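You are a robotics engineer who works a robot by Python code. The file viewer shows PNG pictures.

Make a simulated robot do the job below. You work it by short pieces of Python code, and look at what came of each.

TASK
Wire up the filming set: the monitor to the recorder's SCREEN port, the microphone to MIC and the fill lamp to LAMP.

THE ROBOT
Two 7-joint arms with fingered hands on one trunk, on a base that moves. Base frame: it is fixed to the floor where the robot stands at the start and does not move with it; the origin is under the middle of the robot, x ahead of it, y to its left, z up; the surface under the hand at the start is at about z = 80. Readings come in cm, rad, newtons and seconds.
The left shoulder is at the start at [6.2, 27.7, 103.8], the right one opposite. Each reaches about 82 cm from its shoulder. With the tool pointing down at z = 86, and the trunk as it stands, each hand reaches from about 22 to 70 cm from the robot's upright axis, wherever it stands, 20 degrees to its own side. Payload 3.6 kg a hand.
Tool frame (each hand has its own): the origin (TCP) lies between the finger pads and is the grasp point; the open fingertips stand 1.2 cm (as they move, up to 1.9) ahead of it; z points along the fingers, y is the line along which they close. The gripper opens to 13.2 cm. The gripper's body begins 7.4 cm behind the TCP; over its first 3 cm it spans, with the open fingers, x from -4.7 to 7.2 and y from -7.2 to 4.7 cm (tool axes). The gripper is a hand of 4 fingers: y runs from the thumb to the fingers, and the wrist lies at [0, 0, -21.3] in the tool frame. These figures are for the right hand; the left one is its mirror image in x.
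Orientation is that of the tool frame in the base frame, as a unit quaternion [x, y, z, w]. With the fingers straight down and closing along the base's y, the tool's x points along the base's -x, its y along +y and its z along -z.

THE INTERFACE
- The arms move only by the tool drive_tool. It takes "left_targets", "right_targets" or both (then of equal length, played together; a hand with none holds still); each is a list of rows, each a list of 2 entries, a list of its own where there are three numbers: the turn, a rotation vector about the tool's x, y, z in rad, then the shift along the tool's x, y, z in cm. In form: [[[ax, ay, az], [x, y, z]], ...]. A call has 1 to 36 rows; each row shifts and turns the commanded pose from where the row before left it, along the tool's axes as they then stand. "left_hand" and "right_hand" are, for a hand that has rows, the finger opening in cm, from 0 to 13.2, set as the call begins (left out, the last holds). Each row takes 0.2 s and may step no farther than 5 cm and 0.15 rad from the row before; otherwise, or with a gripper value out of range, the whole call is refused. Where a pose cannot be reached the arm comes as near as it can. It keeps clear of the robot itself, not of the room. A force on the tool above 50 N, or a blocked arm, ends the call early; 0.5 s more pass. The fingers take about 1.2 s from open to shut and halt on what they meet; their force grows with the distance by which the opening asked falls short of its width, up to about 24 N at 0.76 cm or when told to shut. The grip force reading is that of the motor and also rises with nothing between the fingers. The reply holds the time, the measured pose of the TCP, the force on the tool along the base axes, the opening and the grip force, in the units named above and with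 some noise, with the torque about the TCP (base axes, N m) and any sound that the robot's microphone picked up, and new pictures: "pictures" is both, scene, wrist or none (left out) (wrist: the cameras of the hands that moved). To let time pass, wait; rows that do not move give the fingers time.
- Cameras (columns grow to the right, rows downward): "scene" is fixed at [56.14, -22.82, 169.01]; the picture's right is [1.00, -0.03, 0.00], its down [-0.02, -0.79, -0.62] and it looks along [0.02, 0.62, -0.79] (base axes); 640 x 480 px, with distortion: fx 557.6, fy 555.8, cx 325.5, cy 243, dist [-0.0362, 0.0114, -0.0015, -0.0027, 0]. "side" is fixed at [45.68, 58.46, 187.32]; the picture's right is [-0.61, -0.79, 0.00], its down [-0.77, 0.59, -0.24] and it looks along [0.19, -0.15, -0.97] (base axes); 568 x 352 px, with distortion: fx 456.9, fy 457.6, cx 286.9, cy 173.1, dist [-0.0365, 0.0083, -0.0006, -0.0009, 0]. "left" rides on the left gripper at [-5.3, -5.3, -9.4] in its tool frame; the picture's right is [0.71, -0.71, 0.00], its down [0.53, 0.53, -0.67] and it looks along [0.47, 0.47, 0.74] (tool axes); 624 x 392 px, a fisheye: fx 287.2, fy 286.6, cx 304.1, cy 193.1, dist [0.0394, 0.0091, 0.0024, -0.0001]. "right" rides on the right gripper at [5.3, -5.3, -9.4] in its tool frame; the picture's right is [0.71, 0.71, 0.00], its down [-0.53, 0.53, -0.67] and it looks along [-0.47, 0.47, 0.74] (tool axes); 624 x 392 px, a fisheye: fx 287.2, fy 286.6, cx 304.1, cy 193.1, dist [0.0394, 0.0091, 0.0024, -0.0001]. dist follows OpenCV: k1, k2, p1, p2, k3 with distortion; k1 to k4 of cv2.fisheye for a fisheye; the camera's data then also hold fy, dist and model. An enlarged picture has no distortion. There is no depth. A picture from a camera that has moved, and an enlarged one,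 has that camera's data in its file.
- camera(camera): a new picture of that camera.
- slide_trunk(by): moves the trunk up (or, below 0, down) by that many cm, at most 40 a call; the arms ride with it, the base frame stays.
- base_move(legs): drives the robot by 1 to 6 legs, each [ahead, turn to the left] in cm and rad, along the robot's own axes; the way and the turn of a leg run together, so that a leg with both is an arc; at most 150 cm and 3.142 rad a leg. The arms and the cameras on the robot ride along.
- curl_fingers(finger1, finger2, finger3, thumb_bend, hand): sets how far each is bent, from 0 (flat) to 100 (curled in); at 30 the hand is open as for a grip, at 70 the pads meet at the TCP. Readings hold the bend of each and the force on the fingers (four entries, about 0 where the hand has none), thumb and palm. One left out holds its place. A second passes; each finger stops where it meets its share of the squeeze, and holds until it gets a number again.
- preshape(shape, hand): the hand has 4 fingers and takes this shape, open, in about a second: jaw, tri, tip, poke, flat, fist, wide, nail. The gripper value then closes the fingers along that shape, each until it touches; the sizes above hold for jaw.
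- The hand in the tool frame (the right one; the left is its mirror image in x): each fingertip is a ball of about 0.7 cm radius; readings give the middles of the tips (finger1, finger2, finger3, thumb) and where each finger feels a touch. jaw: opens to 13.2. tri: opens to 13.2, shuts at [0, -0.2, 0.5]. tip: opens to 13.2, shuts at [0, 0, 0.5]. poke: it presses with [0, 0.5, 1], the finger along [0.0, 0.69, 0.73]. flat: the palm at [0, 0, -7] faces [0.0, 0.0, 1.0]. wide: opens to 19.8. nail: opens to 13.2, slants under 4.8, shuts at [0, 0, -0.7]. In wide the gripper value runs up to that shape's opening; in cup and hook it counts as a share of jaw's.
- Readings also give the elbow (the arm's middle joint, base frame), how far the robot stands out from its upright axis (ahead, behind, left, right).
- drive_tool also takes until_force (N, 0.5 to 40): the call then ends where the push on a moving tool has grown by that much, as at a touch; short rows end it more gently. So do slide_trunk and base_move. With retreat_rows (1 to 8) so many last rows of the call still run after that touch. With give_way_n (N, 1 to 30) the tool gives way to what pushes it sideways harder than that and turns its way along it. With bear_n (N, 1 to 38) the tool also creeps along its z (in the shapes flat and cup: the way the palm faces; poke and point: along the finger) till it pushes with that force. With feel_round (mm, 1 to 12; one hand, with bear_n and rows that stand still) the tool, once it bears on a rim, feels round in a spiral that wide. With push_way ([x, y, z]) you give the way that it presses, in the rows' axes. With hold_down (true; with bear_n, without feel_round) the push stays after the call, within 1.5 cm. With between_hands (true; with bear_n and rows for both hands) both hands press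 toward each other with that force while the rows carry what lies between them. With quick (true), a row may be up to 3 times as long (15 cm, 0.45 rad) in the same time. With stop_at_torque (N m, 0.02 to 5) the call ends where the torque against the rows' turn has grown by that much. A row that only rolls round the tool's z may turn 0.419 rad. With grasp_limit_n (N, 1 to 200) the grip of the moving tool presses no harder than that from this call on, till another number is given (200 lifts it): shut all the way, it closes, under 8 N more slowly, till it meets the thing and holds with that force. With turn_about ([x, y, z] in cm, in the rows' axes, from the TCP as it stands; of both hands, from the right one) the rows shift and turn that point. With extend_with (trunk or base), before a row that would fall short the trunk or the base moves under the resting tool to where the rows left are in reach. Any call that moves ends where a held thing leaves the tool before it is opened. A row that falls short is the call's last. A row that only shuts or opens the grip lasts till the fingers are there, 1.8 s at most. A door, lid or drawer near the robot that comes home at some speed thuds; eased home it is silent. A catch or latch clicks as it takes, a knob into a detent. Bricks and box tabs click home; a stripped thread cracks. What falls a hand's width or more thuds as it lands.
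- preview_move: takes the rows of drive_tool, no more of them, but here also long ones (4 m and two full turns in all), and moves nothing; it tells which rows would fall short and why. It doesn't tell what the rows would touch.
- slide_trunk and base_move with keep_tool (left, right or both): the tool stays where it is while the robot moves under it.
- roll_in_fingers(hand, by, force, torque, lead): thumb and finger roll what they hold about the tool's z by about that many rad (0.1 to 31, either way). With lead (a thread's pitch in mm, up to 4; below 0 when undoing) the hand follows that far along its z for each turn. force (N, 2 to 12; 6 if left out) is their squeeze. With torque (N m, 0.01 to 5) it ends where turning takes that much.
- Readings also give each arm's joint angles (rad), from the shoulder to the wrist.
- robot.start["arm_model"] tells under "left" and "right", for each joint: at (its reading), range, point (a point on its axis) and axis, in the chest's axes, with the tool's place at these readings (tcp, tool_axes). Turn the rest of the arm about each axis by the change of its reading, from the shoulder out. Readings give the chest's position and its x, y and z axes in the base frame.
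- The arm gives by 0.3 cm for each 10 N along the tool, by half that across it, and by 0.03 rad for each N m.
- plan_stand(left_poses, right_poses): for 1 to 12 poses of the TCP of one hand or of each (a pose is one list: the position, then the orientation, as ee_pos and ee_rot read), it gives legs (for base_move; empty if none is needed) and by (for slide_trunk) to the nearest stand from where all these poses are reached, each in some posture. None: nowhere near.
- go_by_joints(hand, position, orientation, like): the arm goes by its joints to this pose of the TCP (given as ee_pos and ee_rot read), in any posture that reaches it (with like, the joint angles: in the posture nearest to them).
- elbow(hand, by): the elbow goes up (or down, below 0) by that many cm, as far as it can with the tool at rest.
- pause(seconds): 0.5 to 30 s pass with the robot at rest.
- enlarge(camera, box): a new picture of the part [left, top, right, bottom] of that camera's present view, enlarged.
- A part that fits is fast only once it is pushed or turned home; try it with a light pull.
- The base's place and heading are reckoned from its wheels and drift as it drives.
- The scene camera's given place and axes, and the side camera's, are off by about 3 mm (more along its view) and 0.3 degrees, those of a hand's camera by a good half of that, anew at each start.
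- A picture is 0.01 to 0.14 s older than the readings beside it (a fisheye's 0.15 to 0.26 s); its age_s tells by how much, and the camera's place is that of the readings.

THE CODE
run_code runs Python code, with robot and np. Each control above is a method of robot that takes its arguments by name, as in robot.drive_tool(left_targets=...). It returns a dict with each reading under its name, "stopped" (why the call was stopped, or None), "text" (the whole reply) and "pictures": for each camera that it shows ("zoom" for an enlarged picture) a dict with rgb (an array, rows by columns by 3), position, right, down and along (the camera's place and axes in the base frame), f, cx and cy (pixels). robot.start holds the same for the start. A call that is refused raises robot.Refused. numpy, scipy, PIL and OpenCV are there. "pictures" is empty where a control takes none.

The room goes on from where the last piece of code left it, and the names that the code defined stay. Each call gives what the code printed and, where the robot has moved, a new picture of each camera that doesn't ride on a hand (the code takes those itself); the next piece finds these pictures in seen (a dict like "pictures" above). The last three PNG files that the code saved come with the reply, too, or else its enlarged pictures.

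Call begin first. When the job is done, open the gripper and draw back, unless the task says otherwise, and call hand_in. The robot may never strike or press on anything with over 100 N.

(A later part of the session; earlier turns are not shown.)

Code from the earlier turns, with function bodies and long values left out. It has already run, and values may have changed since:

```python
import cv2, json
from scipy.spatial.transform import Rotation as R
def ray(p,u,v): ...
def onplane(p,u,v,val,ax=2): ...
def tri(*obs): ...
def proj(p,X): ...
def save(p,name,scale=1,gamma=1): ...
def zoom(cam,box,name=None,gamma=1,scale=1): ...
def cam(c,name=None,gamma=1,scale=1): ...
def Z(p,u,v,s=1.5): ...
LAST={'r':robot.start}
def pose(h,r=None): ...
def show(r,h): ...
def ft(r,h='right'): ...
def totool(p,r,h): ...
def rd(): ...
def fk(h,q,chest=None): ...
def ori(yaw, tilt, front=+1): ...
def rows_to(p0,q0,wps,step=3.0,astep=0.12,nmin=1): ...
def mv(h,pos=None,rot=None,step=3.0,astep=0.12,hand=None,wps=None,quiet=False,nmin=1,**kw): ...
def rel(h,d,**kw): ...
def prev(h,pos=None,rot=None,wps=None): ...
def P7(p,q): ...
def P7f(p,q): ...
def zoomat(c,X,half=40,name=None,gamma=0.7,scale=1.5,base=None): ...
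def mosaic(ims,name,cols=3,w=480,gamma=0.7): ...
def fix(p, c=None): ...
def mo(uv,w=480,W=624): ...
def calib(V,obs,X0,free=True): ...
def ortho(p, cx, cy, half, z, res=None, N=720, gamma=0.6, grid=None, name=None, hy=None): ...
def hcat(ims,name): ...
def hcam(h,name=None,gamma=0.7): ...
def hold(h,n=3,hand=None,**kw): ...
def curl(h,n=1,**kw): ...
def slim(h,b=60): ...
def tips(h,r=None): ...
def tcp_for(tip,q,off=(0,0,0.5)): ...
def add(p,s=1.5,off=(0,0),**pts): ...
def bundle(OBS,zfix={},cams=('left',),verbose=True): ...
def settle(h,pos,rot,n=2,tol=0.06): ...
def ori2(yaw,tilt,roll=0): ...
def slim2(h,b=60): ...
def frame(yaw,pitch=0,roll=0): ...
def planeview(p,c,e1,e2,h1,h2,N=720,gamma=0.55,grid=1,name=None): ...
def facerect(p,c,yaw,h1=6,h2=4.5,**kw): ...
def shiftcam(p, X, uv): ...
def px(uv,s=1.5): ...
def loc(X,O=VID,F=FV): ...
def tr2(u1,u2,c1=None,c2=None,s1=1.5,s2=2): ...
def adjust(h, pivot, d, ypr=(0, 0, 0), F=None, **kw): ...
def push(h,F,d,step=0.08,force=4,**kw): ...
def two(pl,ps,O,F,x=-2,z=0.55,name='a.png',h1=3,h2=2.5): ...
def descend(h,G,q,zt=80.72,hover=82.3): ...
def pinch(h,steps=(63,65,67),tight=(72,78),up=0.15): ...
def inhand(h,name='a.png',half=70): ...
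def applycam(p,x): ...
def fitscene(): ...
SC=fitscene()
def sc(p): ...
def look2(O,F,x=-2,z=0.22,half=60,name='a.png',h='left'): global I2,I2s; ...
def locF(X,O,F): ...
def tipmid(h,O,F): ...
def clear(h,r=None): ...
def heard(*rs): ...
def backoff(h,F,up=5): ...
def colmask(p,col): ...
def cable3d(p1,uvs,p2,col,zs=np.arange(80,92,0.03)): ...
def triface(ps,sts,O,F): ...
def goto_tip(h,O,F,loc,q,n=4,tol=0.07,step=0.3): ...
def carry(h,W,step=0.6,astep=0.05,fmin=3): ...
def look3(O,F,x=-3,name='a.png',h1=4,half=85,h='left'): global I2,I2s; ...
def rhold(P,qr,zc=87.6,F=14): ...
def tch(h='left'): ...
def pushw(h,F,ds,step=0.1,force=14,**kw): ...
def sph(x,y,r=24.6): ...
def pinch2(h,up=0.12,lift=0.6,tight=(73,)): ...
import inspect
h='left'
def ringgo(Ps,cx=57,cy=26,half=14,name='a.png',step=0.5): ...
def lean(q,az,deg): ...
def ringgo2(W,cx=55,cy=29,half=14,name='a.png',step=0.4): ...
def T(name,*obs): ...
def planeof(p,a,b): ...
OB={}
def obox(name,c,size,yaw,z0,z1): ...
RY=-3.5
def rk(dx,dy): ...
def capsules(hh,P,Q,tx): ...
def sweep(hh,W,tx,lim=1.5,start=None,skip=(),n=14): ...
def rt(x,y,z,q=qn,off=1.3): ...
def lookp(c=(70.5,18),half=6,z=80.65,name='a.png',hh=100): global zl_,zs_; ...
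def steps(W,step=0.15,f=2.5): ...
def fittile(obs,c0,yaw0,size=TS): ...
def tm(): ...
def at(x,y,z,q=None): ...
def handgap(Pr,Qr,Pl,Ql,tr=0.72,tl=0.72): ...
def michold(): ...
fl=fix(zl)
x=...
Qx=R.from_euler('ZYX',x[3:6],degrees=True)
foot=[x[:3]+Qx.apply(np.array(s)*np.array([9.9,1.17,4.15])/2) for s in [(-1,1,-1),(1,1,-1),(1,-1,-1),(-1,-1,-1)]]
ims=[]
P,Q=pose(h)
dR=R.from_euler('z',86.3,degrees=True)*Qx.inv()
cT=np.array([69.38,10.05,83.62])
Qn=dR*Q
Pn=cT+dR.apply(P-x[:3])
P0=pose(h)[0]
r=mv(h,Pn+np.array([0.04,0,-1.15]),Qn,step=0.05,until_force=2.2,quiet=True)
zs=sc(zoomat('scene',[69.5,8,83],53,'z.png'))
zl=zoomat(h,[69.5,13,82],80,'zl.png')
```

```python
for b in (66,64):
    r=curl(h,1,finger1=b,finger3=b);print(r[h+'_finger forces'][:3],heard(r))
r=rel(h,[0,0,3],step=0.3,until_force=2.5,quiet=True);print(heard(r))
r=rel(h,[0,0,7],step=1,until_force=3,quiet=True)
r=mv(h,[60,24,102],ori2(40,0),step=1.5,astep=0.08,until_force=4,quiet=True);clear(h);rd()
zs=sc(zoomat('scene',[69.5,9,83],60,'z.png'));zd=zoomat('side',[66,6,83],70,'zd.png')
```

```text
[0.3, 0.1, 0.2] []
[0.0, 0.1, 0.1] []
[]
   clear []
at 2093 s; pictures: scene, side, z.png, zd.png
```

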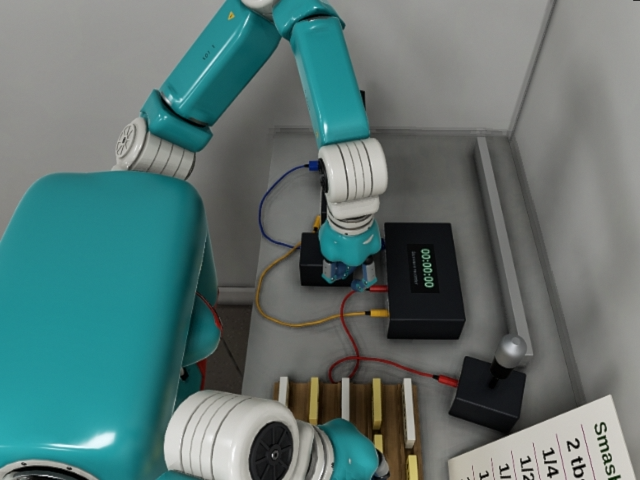

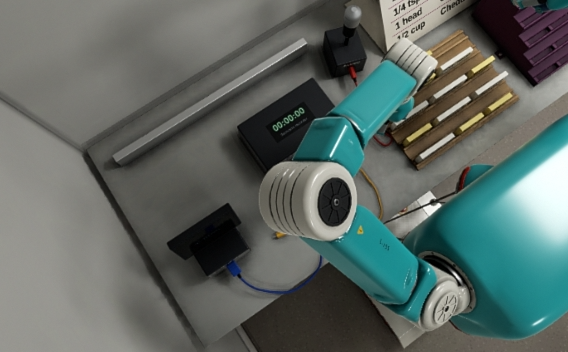

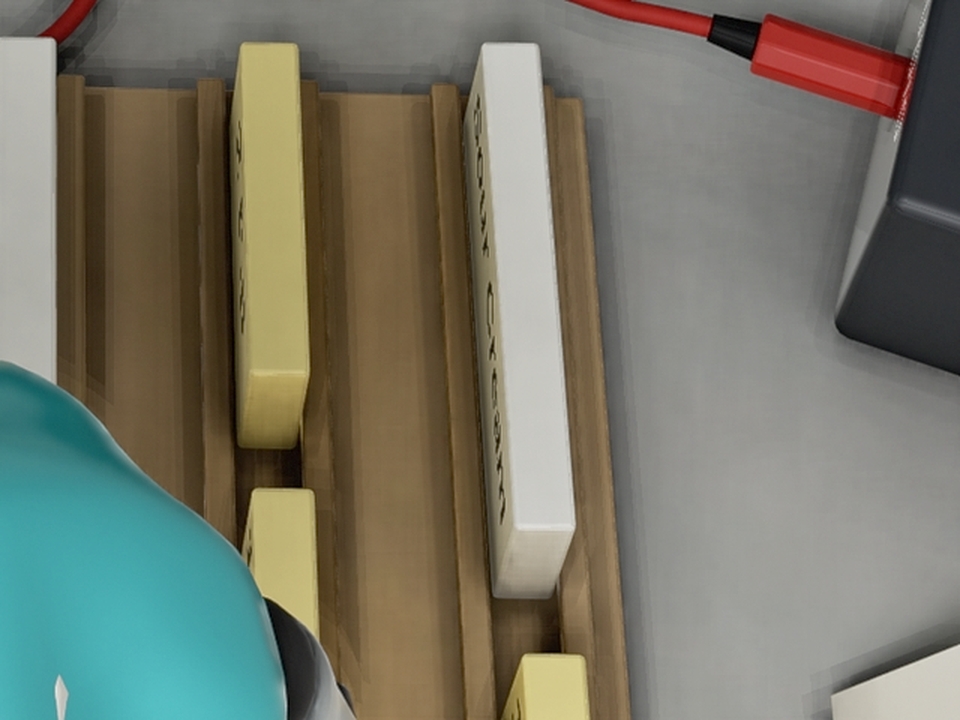

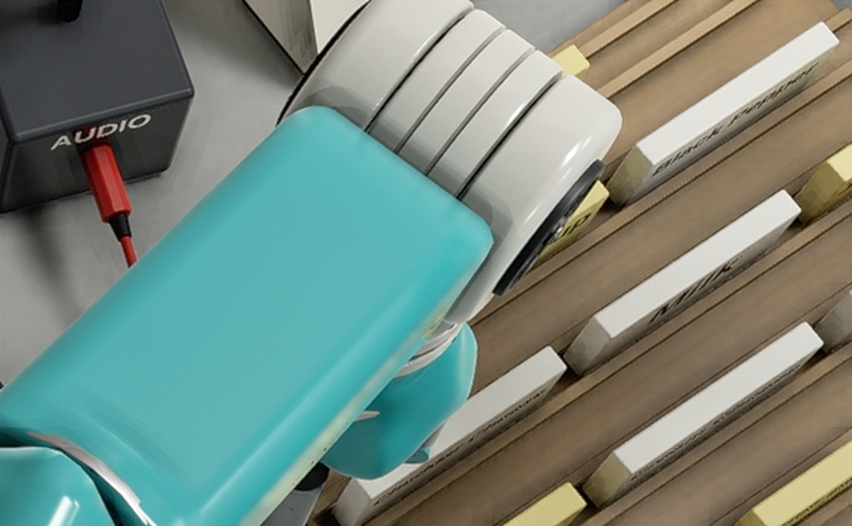

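```python
obox('tile',rk(0,-5.75),(1.2,10),RY,80,84.8)
def PL(tip,q): return [*map(float,tcp_for(tip,q)),*map(float,q.as_quat())]
LPs=[PL([55.6,52.3,80.9],ori2(75,0)),PL([48,48,87],ori2(60,0)),PL([48.5,41,84],ori2(-3,6)),PL([47,41.1,83.7],ori2(-3,6)),PL([51,41,84],ori2(-3,6)),PL([47,41,92],ori2(-3,6))]
RPs=[PL([59.5,38,87.6],ori2(80,33)),PL([59,33,95],ori2(80,33))]
print(robot.plan_stand(left_poses=LPs)['text'])
print(robot.plan_stand(left_poses=LPs,right_poses=RPs)['text'])
print(robot.plan_stand(left_poses=LPs,right_poses=[PL([57.4,39.5,102.4],ori2(70,40))])['text'])
print(LAST['r']['stands out'],LAST['r']['chest position'],LAST['r']['robot x, y, heading'])
ortho(sc(cam('scene')),54,46,16,80.6,name='o1.png',grid=2)
```

```text
legs: [[-7.5, 0.0]]
by: 0.0
legs: [[0.0, -1.107], [-16.77, 0.0], [0.0, 1.107]]
by: 0.0
legs: [[0.0, -1.107], [-16.77, 0.0], [0.0, 1.107]]
by: 0.0
[39.5, 25.9, 43.3, 57.3] [26.32, 15.18, 107.13] [25.06, 15.38, -0.043]
at 2093 s; pictures: scene, side, o1.png
```

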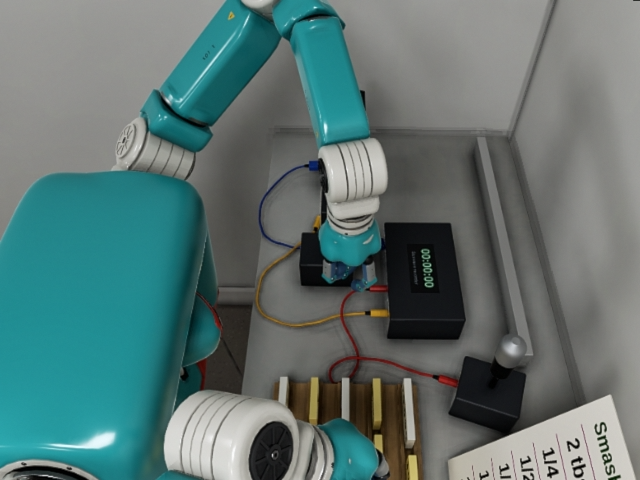

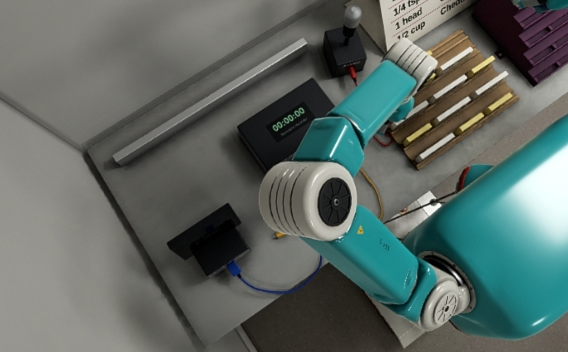

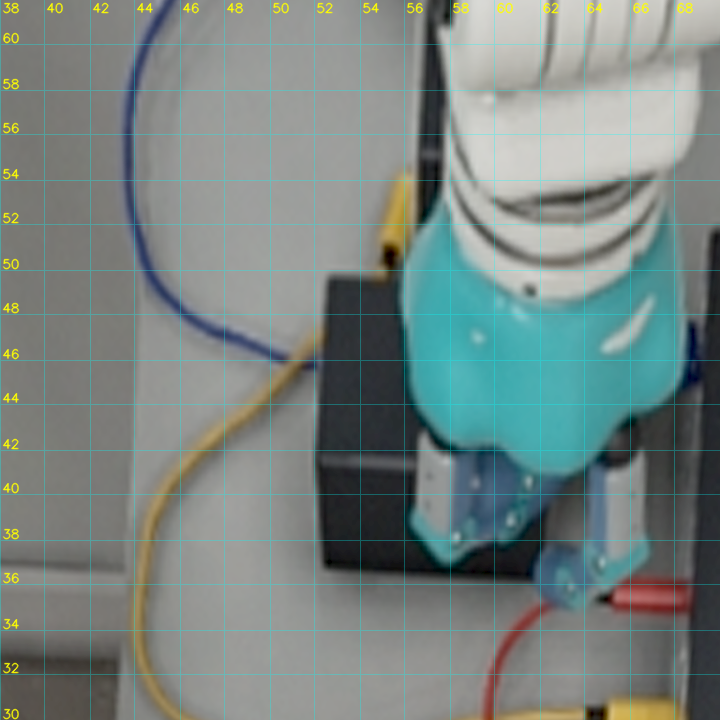

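```python
bx,by_,bh=LAST['r']['robot x, y, heading']
def asif(poses,c):
    dRz=R.from_euler('z',bh-c[2]);out=[]
    for p in poses:
        P=dRz.apply(np.array(p[:3])-[c[0],c[1],0])+[bx,by_,0];out.append([*map(float,P),*map(float,(dRz*R.from_quat(p[3:])).as_quat())])
    return out
LP2=LPs+[PL([46,41.1,84],ori2(-3,10)),PL([46.5,45,87],ori2(30,5))]
for back in (6,10,14,18):
    for hd in (-0.043,0.15,0.3):
        c=(bx-back,by_+0.043*back,hd)
        a=robot.plan_stand(left_poses=asif(LP2,c));b=robot.plan_stand(right_poses=asif(RPs,c));d=robot.plan_stand(right_poses=asif([PL([57.4,39.5,102.4],ori2(70,40))],c))
        print(back,hd,'L',a['legs'],a['by'],'| R',b['legs'],b['by'],'| Rhead',d['legs'],d['by'])
```

```text
6 -0.043 L [[-7.5, 0.0]] 0.0 | R [[0.0, 0.262]] 0.0 | Rhead [[7.5, 0.0]] 0.0
6 0.15 L [] -10.0 | R [[0.0, -1.571], [-7.5, 0.0], [0.0, 1.571]] 0.0 | Rhead [[0.0, -1.571], [-7.5, 0.0], [0.0, 1.571]] 0.0
6 0.3 L [] 0.0 | R [] 0.0 | Rhead [] 0.0
10 -0.043 L [] 0.0 | R [[0.0, 0.262]] 0.0 | Rhead [[0.0, 0.262]] 0.0
10 0.15 L [] 0.0 | R [[0.0, -1.571], [-7.5, 0.0], [0.0, 1.571]] 0.0 | Rhead [[0.0, -1.571], [-7.5, 0.0], [0.0, 1.571]] 0.0
10 0.3 L [] 0.0 | R [] 0.0 | Rhead [] 0.0
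14 -0.043 L [] 0.0 | R [[0.0, -1.571], [-15.0, 0.0], [0.0, 1.571]] 0.0 | Rhead [[0.0, 0.262]] 0.0
14 0.15 L [] 0.0 | R [[0.0, 0.262]] 0.0 | Rhead [[0.0, -1.571], [-7.5, 0.0], [0.0, 1.571]] 0.0
14 0.3 L [] 0.0 | R [] -10.0 | Rhead [] 0.0
18 -0.043 L [] 0.0 | R [[0.0, 1.107], [16.77, 0.0], [0.0, -1.107]] 0.0 | Rhead [[0.0, -1.571], [-15.0, 0.0], [0.0, 1.571]] 0.0
18 0.15 L [] 0.0 | R [[0.0, 0.785], [10.61, 0.0], [0.0, -0.785]] 0.0 | Rhead [[7.5, 0.0]] 0.0
18 0.3 L [[7.5, 0.0]] 0.0 | R [[7.5, 0.0]] 0.0 | Rhead [] 0.0
at 2093 s; pictures: scene, side
```

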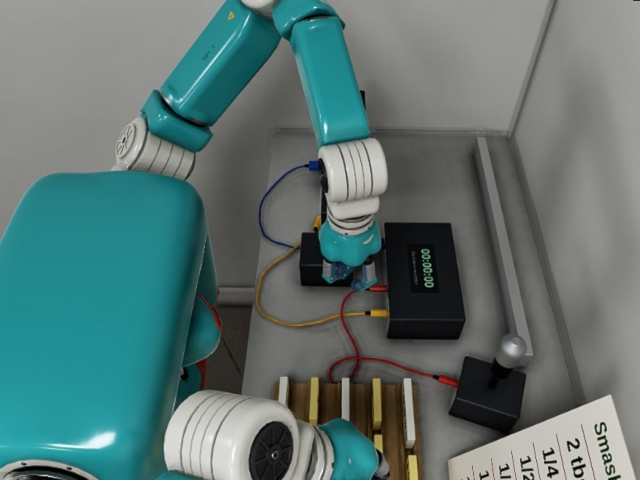

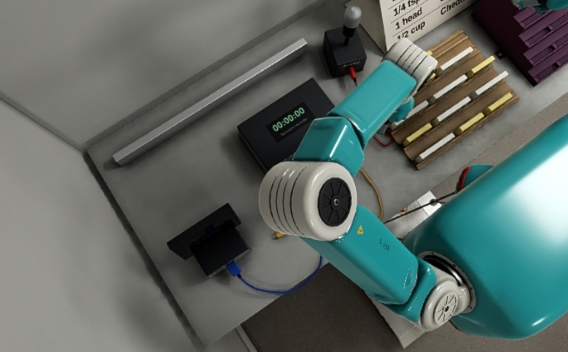

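```python
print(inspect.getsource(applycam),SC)
r=mv(h,[60,24,109],ori2(20,5),step=1.5,astep=0.08,until_force=4,quiet=True)
r=robot.base_move(legs=[[-8,0]],until_force=8);LAST['r']=r;print(r['stopped'],r['robot x, y, heading'],heard(r))
if not r['stopped']:
    r=robot.base_move(legs=[[0,0.37]],until_force=8);LAST['r']=r;print(r['stopped'],r['robot x, y, heading'],heard(r))
rd();show(LAST['r'],'left');show(LAST['r'],'right');clear('left');clear('right')
```

```text
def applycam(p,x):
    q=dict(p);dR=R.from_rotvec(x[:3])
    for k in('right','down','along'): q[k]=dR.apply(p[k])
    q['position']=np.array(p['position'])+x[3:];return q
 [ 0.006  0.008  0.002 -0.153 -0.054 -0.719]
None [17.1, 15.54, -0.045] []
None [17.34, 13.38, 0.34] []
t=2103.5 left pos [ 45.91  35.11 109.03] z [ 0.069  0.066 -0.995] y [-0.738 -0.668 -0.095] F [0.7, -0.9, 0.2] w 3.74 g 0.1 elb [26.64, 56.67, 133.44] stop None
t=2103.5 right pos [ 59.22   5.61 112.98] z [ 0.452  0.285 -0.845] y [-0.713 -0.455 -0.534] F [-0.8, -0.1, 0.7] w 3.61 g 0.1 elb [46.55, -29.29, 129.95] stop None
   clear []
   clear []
at 2103 s; pictures: scene, side
```

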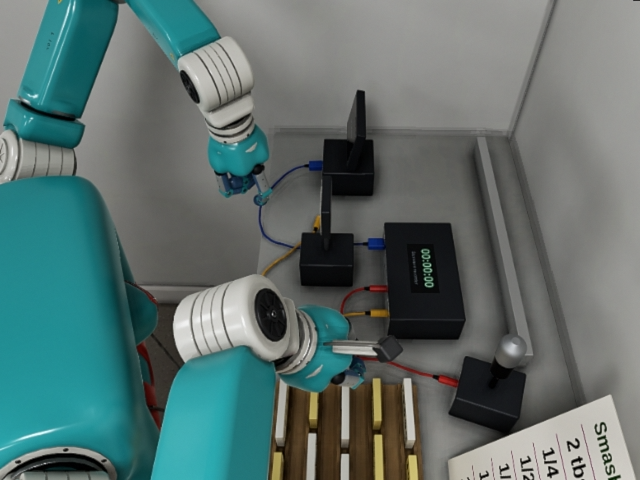

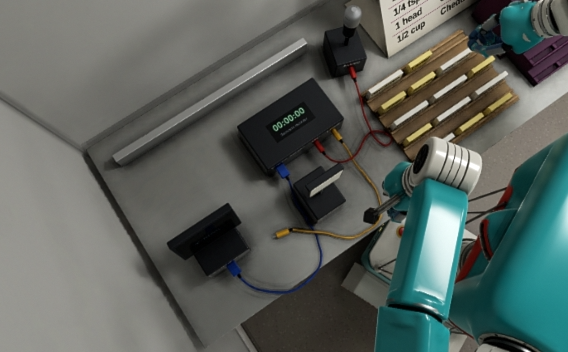

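```python
r=mv('right',[62,-6,116],ori2(10,32),step=1.5,astep=0.08,until_force=4,quiet=True);clear('right')
w=(tcp_for([45,40,93],ori2(0,22)),ori2(0,22))
sweep(h,[w],1.7,lim=4);prev(h,wps=[w])
r=mv(h,*w,step=1.2,astep=0.08,until_force=3,quiet=True);rd();show(LAST['r'],h);clear(h)
pl=hcam(h,'l.png');ps=sc(zoomat('scene',[56,46,84],90))
hcat([ortho(ps,56,46,13,86.75),ortho(pl,56,46,13,86.75)],'a.png')
```

```text
clear []
sweep []
every row is in reach
left fingertips at the last pose, as now bent (base frame): [[45.0, 41.8, 92.8], [44.5, 40.1, 95.7], [44.9, 38.4, 92.9], [41.2, 40.1, 96.2]]
t=2116.5 left pos [44.7  40.15 93.39] z [ 0.372 -0.006 -0.928] y [-0.928  0.002 -0.372] F [0.1, -0.2, -0.1] w 3.75 g 0.0 elb [25.44, 53.15, 136.46] stop None
   clear []
at 2116 s; pictures: scene, side, l.png, a.png
```

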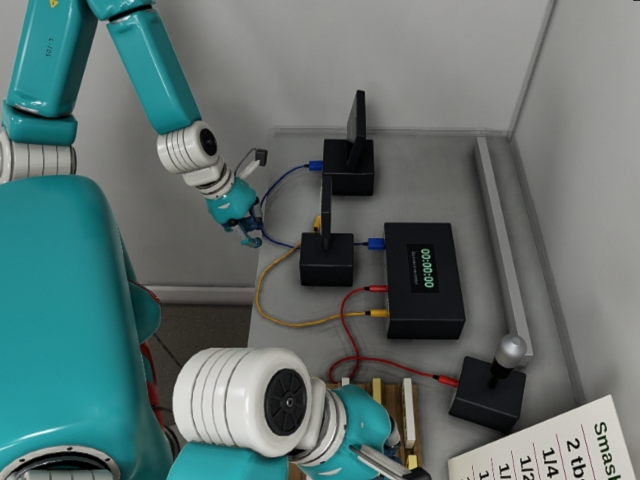

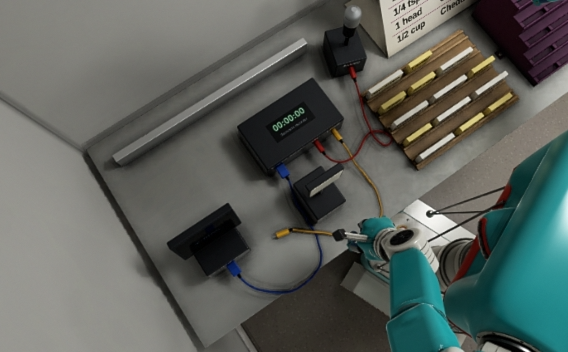

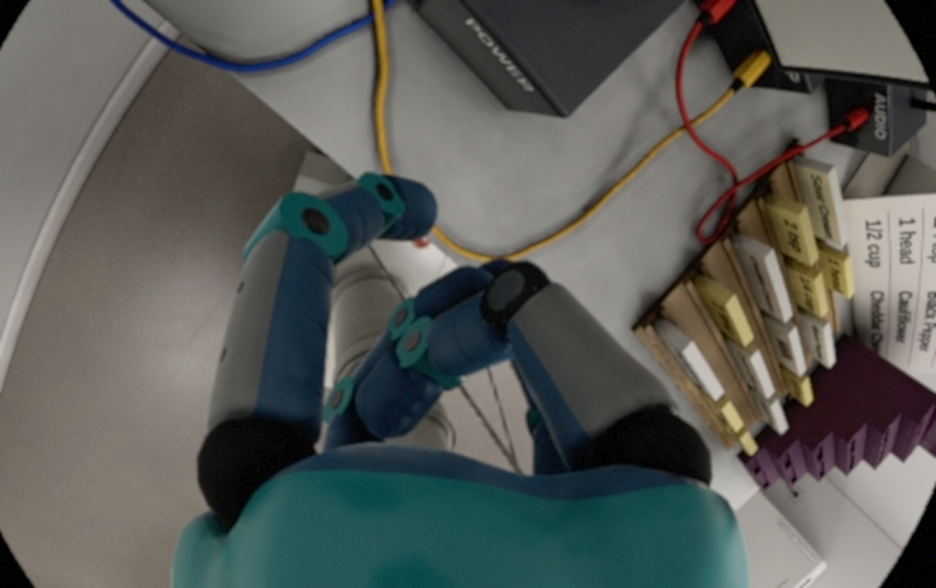

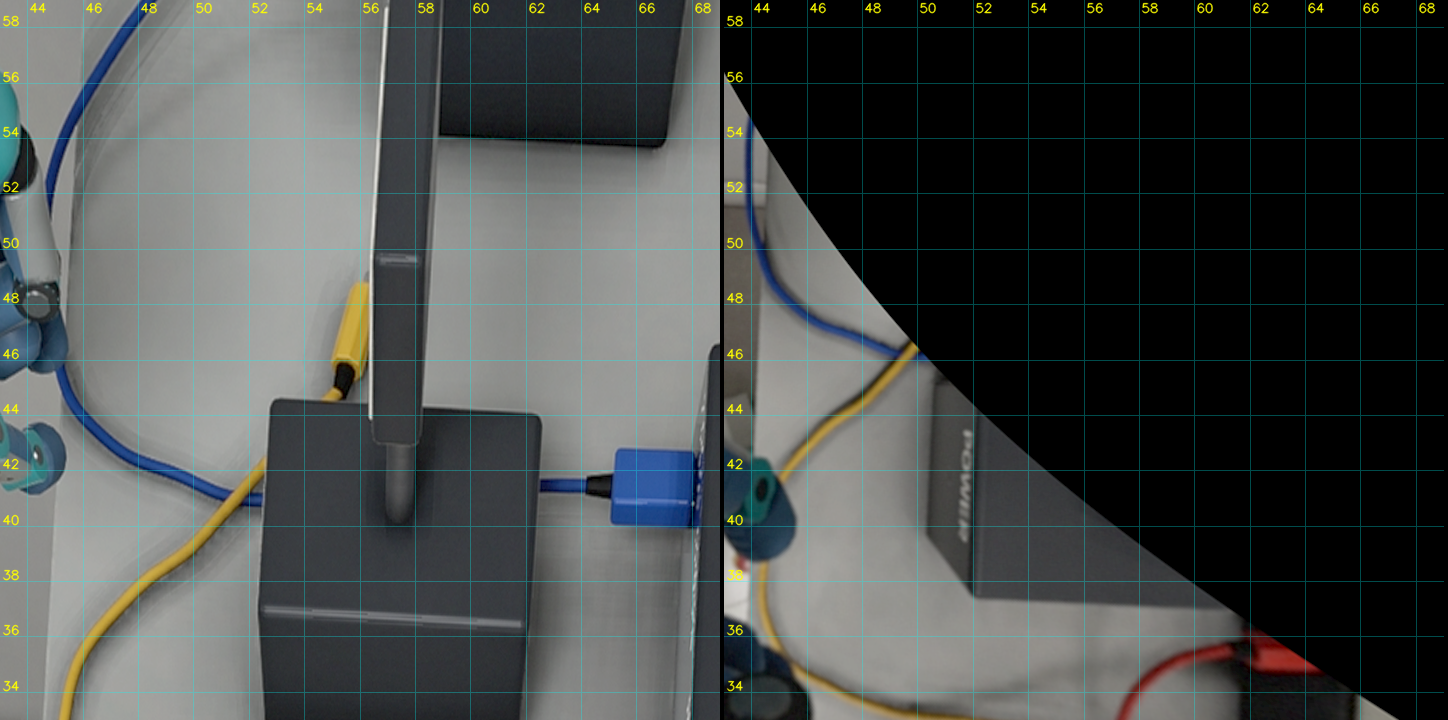

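```python
PW=np.array([52.25,41.25,83.5]);FW=frame(-3.2)
w=(tcp_for([46,41,88],ori2(-3,28)),ori2(-3,28));sweep(h,[w],1.7,lim=3)
r=mv(h,*w,step=0.8,astep=0.06,until_force=3,quiet=True);rd();clear(h)
B1=zoomat(h,PW+[0,0,1],75)
w=(tcp_for([45.5,36,87],ori2(-3,35)),ori2(-3,35));sweep(h,[w],1.7,lim=3)
r=mv(h,*w,step=0.8,astep=0.06,until_force=3,quiet=True);rd();clear(h)
B2=zoomat(h,PW+[0,0,1],90)
w=(tcp_for([47,45,86],ori2(-15,30)),ori2(-15,30));sweep(h,[w],1.7,lim=3)
r=mv(h,*w,step=0.8,astep=0.06,until_force=3,quiet=True);rd();clear(h)
B3=zoomat(h,PW+[0,0,1],75)
hcat([facerect(p,PW,-3.2,h1=4.5,h2=4,grid=0.5,N=560,gamma=0.45) for p in (B1,B2,B3)],'a.png')
for p in (B1,B2,B3): print(locF(fix(p)['position'],PW,FW))
```

```text
sweep []
   clear []
sweep []
   clear []
sweep []
   clear []
[-6.332  3.788 19.566]
[-6.339  3.728 19.387]
[-6.007  4.2   18.757]
at 2121 s; pictures: scene, side, a.png
```

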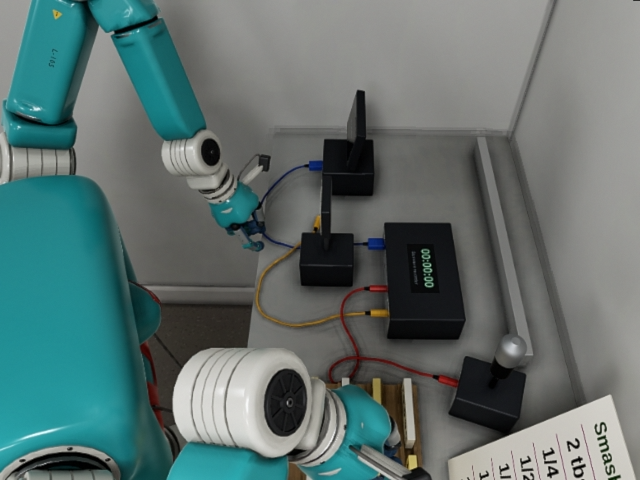

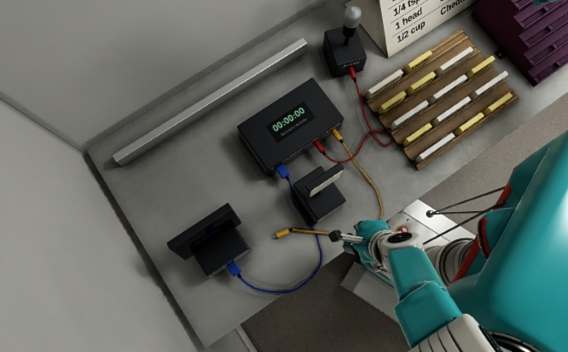

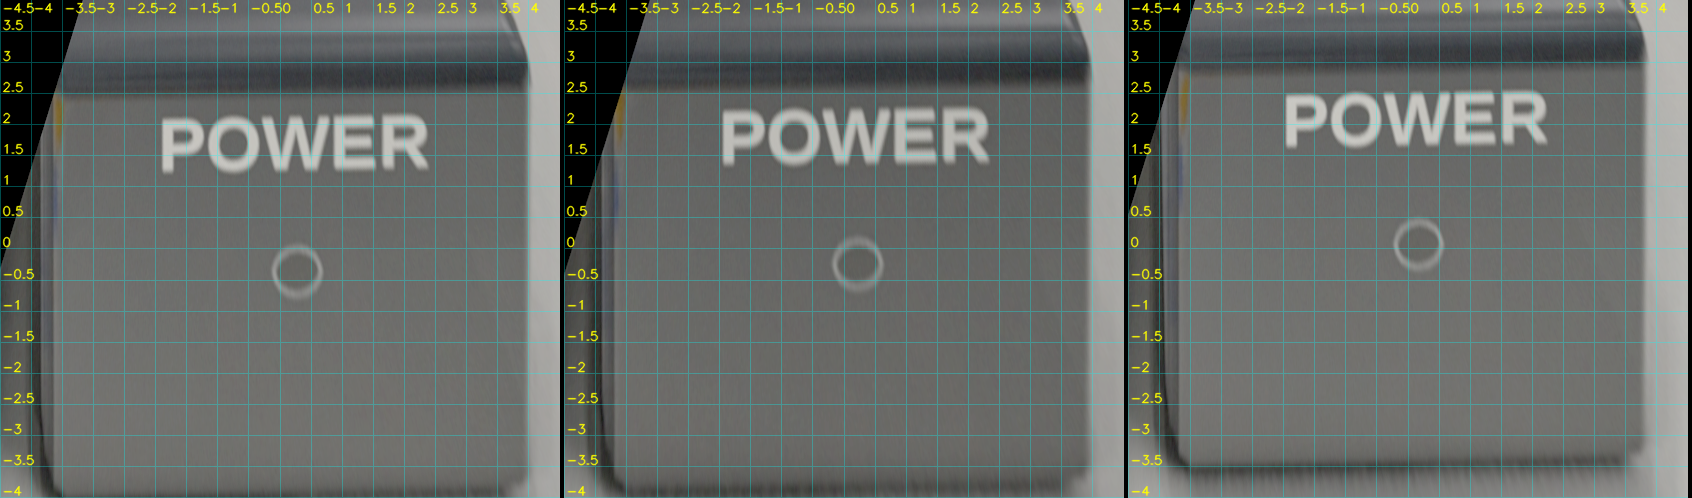

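```python
for k in ('lampbase','lamphead','lampstem','recorder','screen','monbase','yplug','rplug'):
    c,hs,Ro=OB[k];OB[k]=(c+np.array([-0.3,0.45,0]),hs,Ro)
obox('bplug',(55.6,66.2),(4.5,2.6),0,83,84.6)
print(LAST['r']['left_joint angles'],LAST['r']['chest position'])
qy=ori2(75,0);Gy=[55.4,52.9]
Wy=[(tcp_for([48,46,95],ori2(30,10)),ori2(30,10)),(tcp_for([50,52,92],ori2(70,0)),ori2(70,0)),(tcp_for([*Gy,88],qy),qy),(tcp_for([*Gy,80.9],qy),qy),(tcp_for([50,52.5,81.5],ori2(60,0)),ori2(60,0)),(tcp_for([50,52.5,80.9],ori2(60,16)),ori2(60,16)),(tcp_for([48.5,47,85],ori2(25,16)),ori2(25,16)),(tcp_for([48,41.4,84],ori2(-3,16)),ori2(-3,16)),(tcp_for([50.6,41.2,84],ori2(-3,16)),ori2(-3,16)),(tcp_for([46.8,41.4,83.6],ori2(-3,10)),ori2(-3,10))]
sweep(h,Wy,1.7,lim=2.5);prev(h,wps=Wy[:6]);prev(h,wps=Wy)
```

```text
[2.695, 0.74, -2.56, 2.506, -1.988, 0.339, 1.861] [18.66, 14.15, 107.13]
sweep ['w3:wrist-lamphead 2.02', 'w4:wrist-lamphead 2.02', 'w6:proxR-lampbase 0.31', 'w7:tipR-lampbase 1.90', 'w8:tipR-lampbase 0.66', 'w8:cam-lamphead 1.13', 'w9:tipR-lampbase 0.66', 'w9:cam-lamphead 1.13']
every row is in reach
left fingertips at the last pose, as now bent (base frame): [[48.7, 53.5, 80.8], [50.0, 52.5, 83.7], [51.6, 51.8, 80.9], [48.4, 49.7, 84.5]]
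every row is in reach
left fingertips at the last pose, as now bent (base frame): [[47.0, 43.3, 83.5], [47.0, 41.6, 86.4], [46.8, 39.9, 83.6], [43.8, 41.7, 87.5]]
at 2121 s; pictures: scene, side
```

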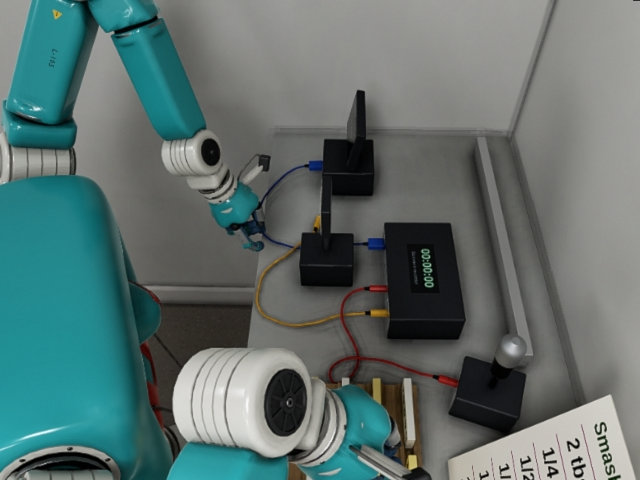

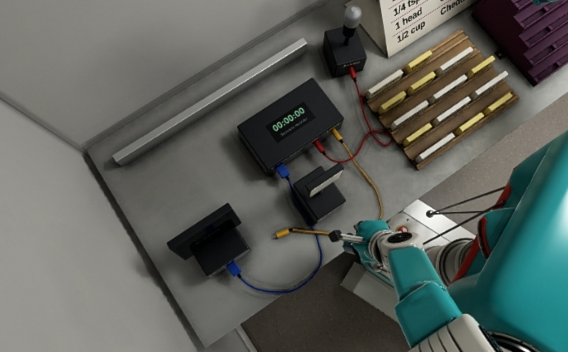

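```python
curl(h,1,finger1=62.5,finger3=62.5);ft(LAST['r'],h)
for w in Wy[:3]:
    r=mv(h,*w,step=0.9,astep=0.07,until_force=3,quiet=True);print(np.round(pose(h)[0],1),r[h+'_elbow']);clear(h)
    if r['stopped']: break
ok=steps([(tcp_for([*Gy,84],qy),qy)],step=0.5,f=3);clear(h)
lookp(c=(55.5,53),half=5,z=80.75,hh=80)
zd=zoomat('side',[55.5,53,81],48,'zd.png')
```

```text
fingers [[-2.04, 0.04, 0.6], [0.07, -0.58, -2.19], [2.03, 0.03, 0.46], [0.04, 2.31, -3.89]] [62.0, 87.0, 62.0, 100.0] 3.86 [0.1, 0.1, 0.0, 0.0, 0.0, 0.0] 0.1
[47.9 46.  95.6] [25.41, 57.46, 133.79]
   clear ['hand-lamp head:5.3']
[50.1 52.2 92.5] [26.81, 63.54, 126.92]
   clear ['hand-lamp head:5.0']
[55.4 52.8 88.4] [31.84, 61.91, 124.07]
   clear ['wrist-lamp head:6.0', 'hand-lamp head:3.5', 'hand-screen:3.6']
[[53.45, 53.33, 83.89], [57.39, 52.29, 84.05]] [0.16, 0.3, -0.07] [0.1, 0.0, 0.0]  []
   clear ['fore-lamp head:5.2', 'wrist-lamp head:3.6', 'wrist-screen:5.2', 'hand-lamp head:3.5', 'hand-screen:3.8', 'hand-lamp base:5.4']
at 2134 s; pictures: scene, side, a.png, zd.png
```

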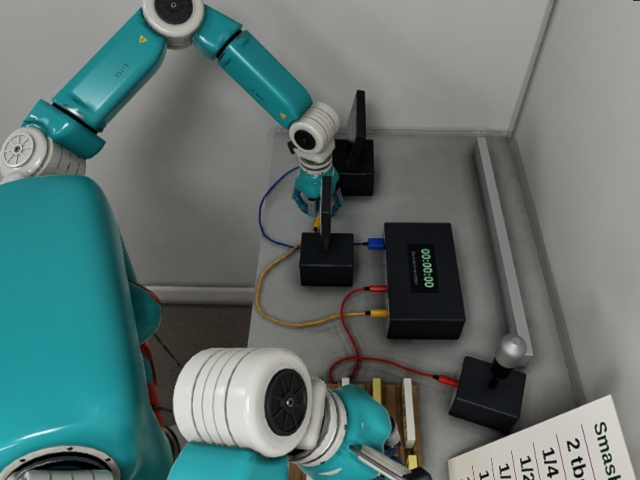

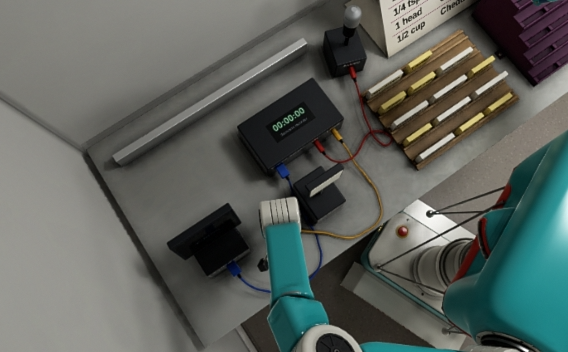

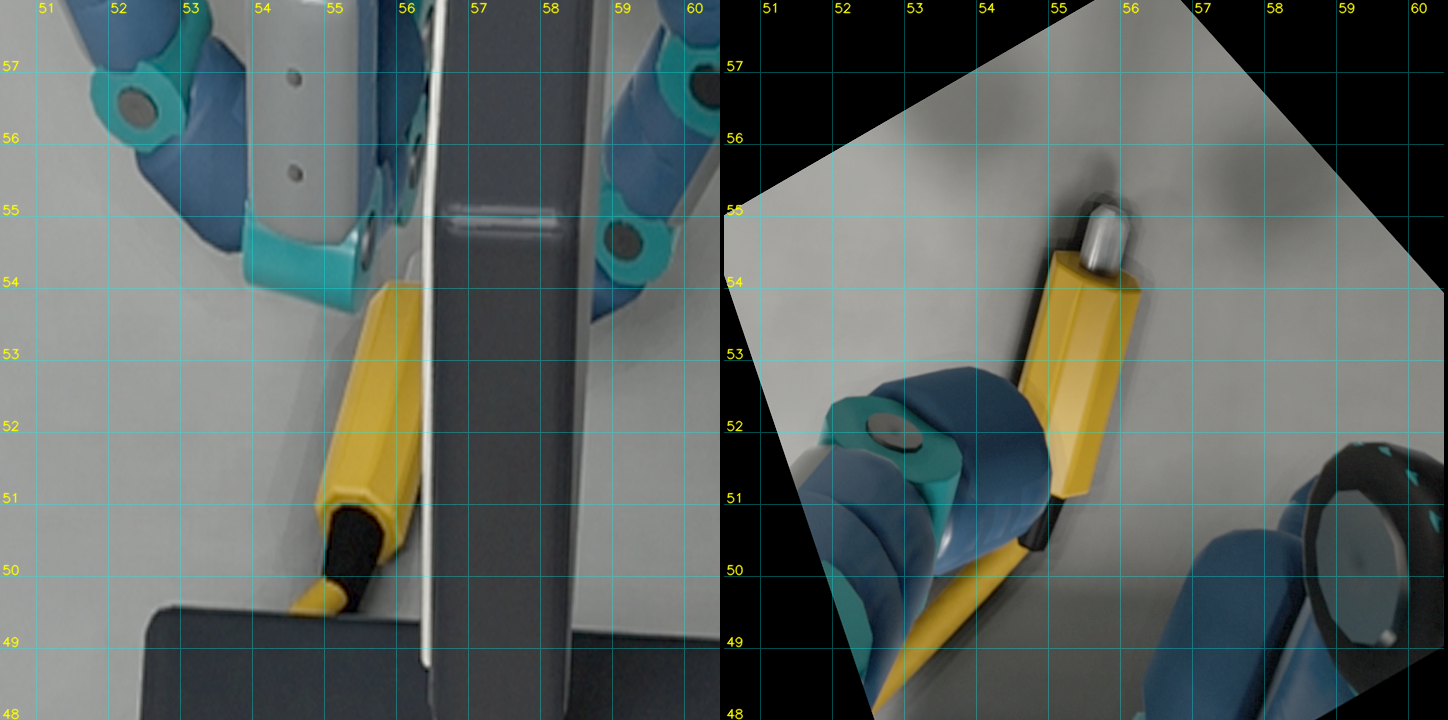

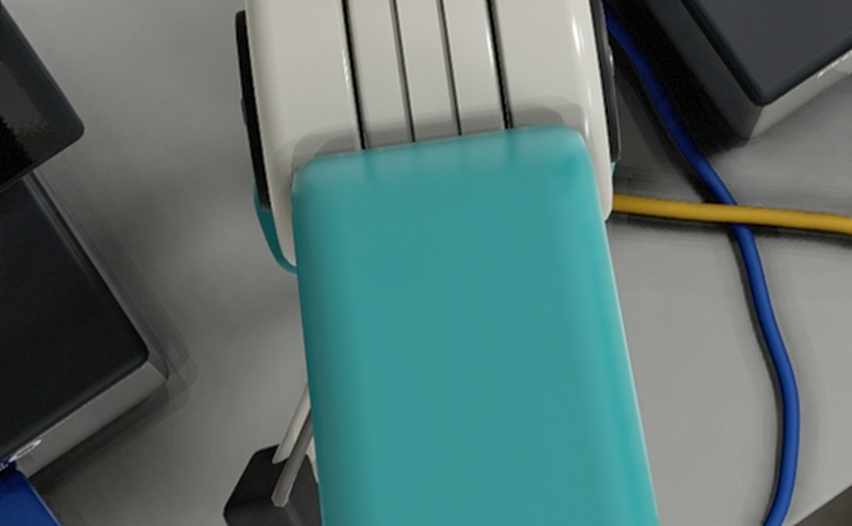

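```python
SC=SC.copy();SC[3:5]+=[-0.48,0.58]
qy=ori2(76,0);Gy=[55.27,52.72]
settle(h,tcp_for([*Gy,82.3],qy),qy);clear(h)
r=mv(h,tcp_for([*Gy,80.85],qy),qy,step=0.15,until_force=2,quiet=True);rd();show(LAST['r'],h);print(tips(h)[[0,2]],tch(h));clear(h)
pinch2(h)
inhand(h,'a.png',90)
```

```text
t=2136.6 left pos [55.39 52.57 82.71] z [ 0.002 -0.002 -1.   ] y [-0.238 -0.971  0.002] F [0.8, -0.8, 0.1] w 3.85 g 0.0 elb [33.62, 61.94, 121.31] stop None
   clear ['fore-lamp head:4.3', 'fore-screen:5.9', 'wrist-lamp head:2.7', 'wrist-screen:4.3', 'hand-lamp head:3.3', 'hand-screen:3.9', 'hand-lamp base:4.4']
t=2139.4 left pos [54.96 52.73 81.3 ] z [ 0.005  0.005 -1.   ] y [-0.242 -0.97  -0.006] F [1.0, 0.1, 1.2] w 3.83 g 1.1 elb [34.17, 61.66, 120.98] stop stopped in row 10 (left hand): the force on the tool changed by as much as was asked; the commanded pose now lies on the row's line, as far along as the tool got
t=2139.9 left pos [54.95 52.73 81.29] z [ 0.005  0.005 -1.   ] y [-0.242 -0.97  -0.006] F [0.4, -0.3, 0.9] w 3.83 g 0.8 elb [34.17, 61.66, 120.98] stop None
[[53.024 53.183 80.733]
 [56.915 52.212 80.836]] ['left_touch: [-, -, [1.86, 0.27, 1.28], -]']
   clear ['fore-lamp head:3.9', 'fore-screen:5.4', 'wrist-lamp head:2.3', 'wrist-screen:3.8', 'hand-lamp head:3.4', 'hand-screen:4.1', 'hand-lamp base:3.9']
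65 [-1.53, 0.03, 0.43] [1.54, -0.03, 0.52] [0.0, 0.0, 0.1] [-0.5, 0.6, -0.6] []
67 [-0.95, 0.03, 0.45] [1.38, -0.06, 0.44] [1.0, 0.0, 1.3] [-0.2, -0.2, -0.4] ['left_touch: [[-0.51, -0.03, 0.6], -, [0.87, 0.08, 0.69], -]']
68 [-1.32, -0.04, 0.5] [0.96, -0.03, 0.48] [3.0, 0.1, 3.0] [0.2, -0.5, 0.4] ['left_touch: [[-0.85, -0.01, 0.58], -, [0.4, -0.01, 0.61], -]']
69 [-1.21, 0.06, 0.63] [1.08, -0.02, 0.61] [4.8, 0.1, 3.3] [-0.8, 0.7, 3.5] ['left_touch: [[-0.77, 0.07, 0.98], -, [0.58, 0.01, 0.63], -]']
70 [-1.63, 0.11, 0.61] [0.66, 0.0, 0.49] [4.1, 0.1, 2.4] [0.4, 0.3, 2.1] ['left_touch: [[-1.37, 0.1, 0.97], -, [0.22, 0.04, 0.62], -]']
73 [-0.71, 0.03, 0.49] [0.08, -0.03, -0.01] [0.0, 0.0, 0.0] [-0.4, 0.1, 1.2] []
at 2151 s; pictures: scene, side, a.png
```

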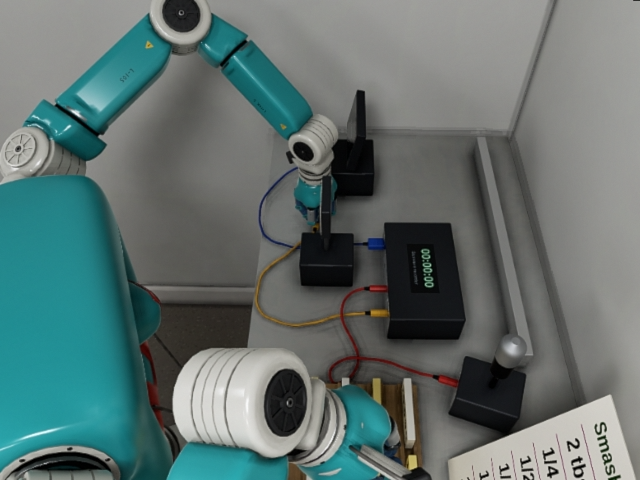

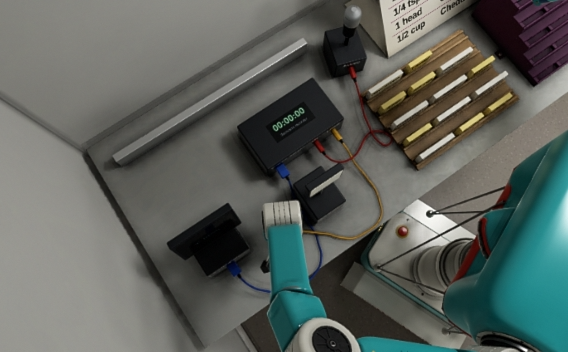

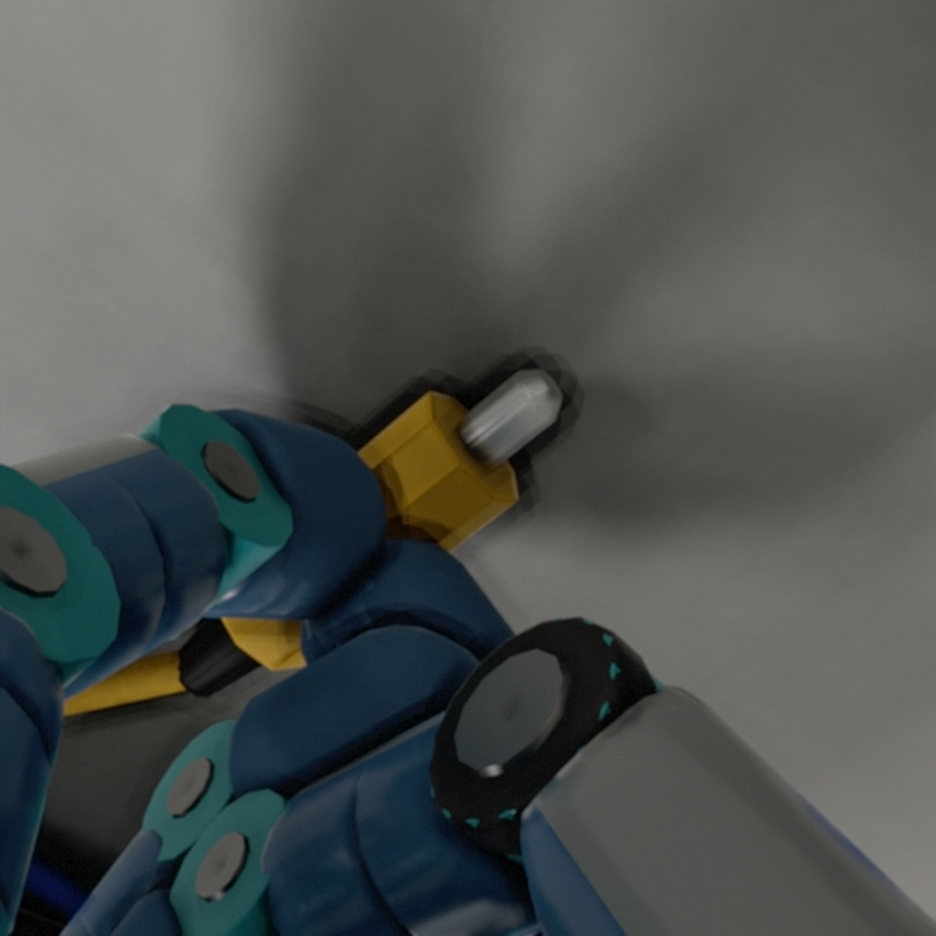

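```python
r=rel(h,[0,0,1.0],step=0.3,quiet=True)
curl(h,2,finger1=62.5,finger3=62.5);ft(LAST['r'],h)
settle(h,tcp_for([55.0,52.75,82.6],qy),qy)
lookp(c=(55,53),half=5,z=80.62,hh=80)
```

```text
fingers [[-2.01, -0.02, 0.49], [0.03, -0.63, -2.15], [2.02, 0.0, 0.5], [0.06, 2.37, -3.78]] [62.0, 87.0, 62.0, 100.0] 3.82 [0.0, 0.1, 0.0, 0.1, 0.0, 0.0] 0.1
t=2157.0 left pos [55.15 52.9  83.08] z [ 0.  0. -1.] y [-0.242 -0.97   0.   ] F [-0.1, 0.0, -0.2] w 3.8 g 0.1 elb [33.56, 61.76, 121.71] stop None
at 2157 s; pictures: scene, side, a.png
```

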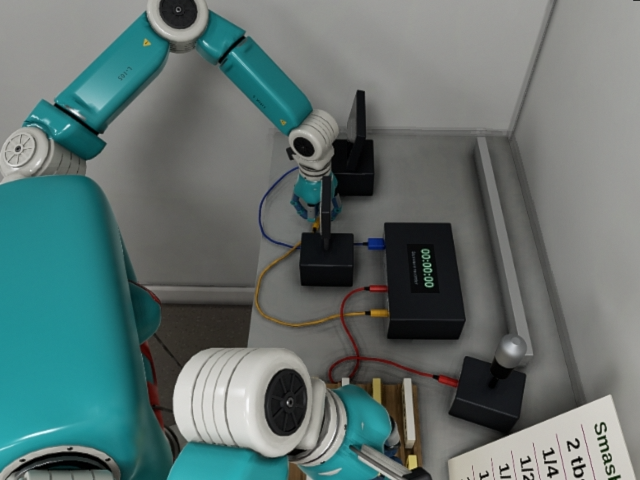

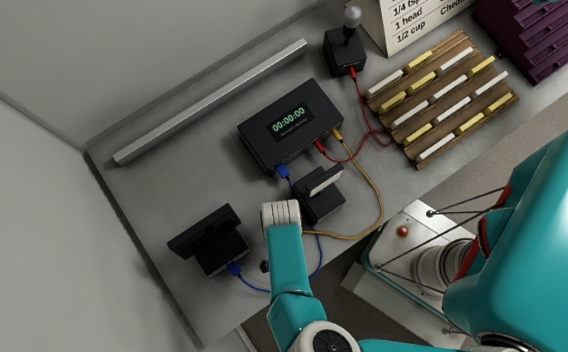

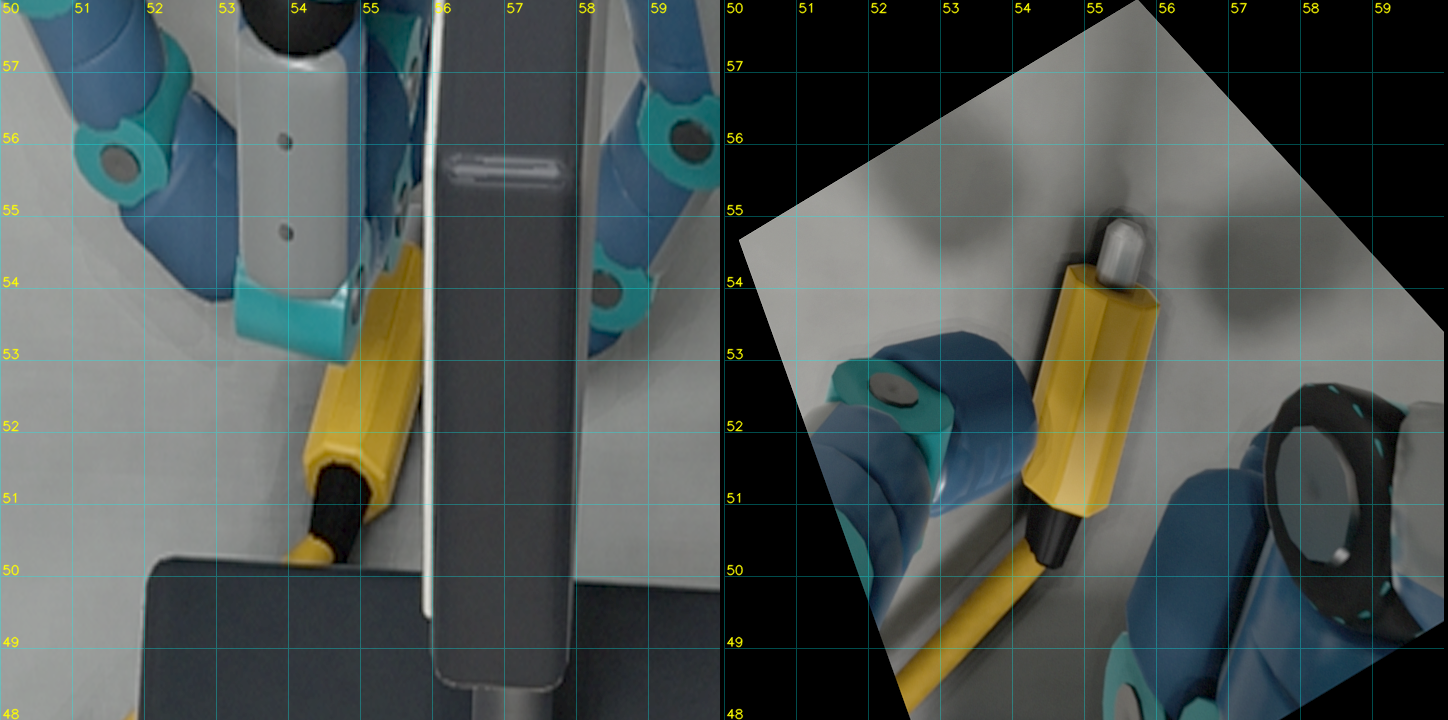

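```python
ok=steps([(tcp_for([55.05,52.6,81.0],qy),qy)],step=0.15,f=2.5)
curl(h,1,finger1=64.5,finger3=64.5)
ok=steps([(tcp_for([53.4,53.0,81.0],qy),qy),(tcp_for([51.7,53.4,81.0],qy),qy),(tcp_for([50.0,53.8,81.0],qy),qy)],step=0.2,f=3)
lookp(c=(50,53),half=5,z=80.62,hh=90)
```

```text
[[53.21, 53.02, 80.95], [57.12, 52.03, 80.94]] [-0.16, -0.12, 0.3] [0.0, 0.0, 0.0]  []
[[51.74, 53.47, 81.17], [55.07, 52.65, 81.05]] [0.01, 0.01, 0.32] [0.0, 0.0, 0.1]  []
[[49.83, 53.8, 81.03], [53.16, 52.98, 80.91]] [0.25, 0.19, 0.11] [0.0, 0.0, 0.1]  []
[[48.41, 54.26, 81.05], [51.74, 53.44, 80.93]] [-0.07, 0.24, 0.32] [0.1, 0.0, 0.2]  []
at 2170 s; pictures: scene, side, a.png
```

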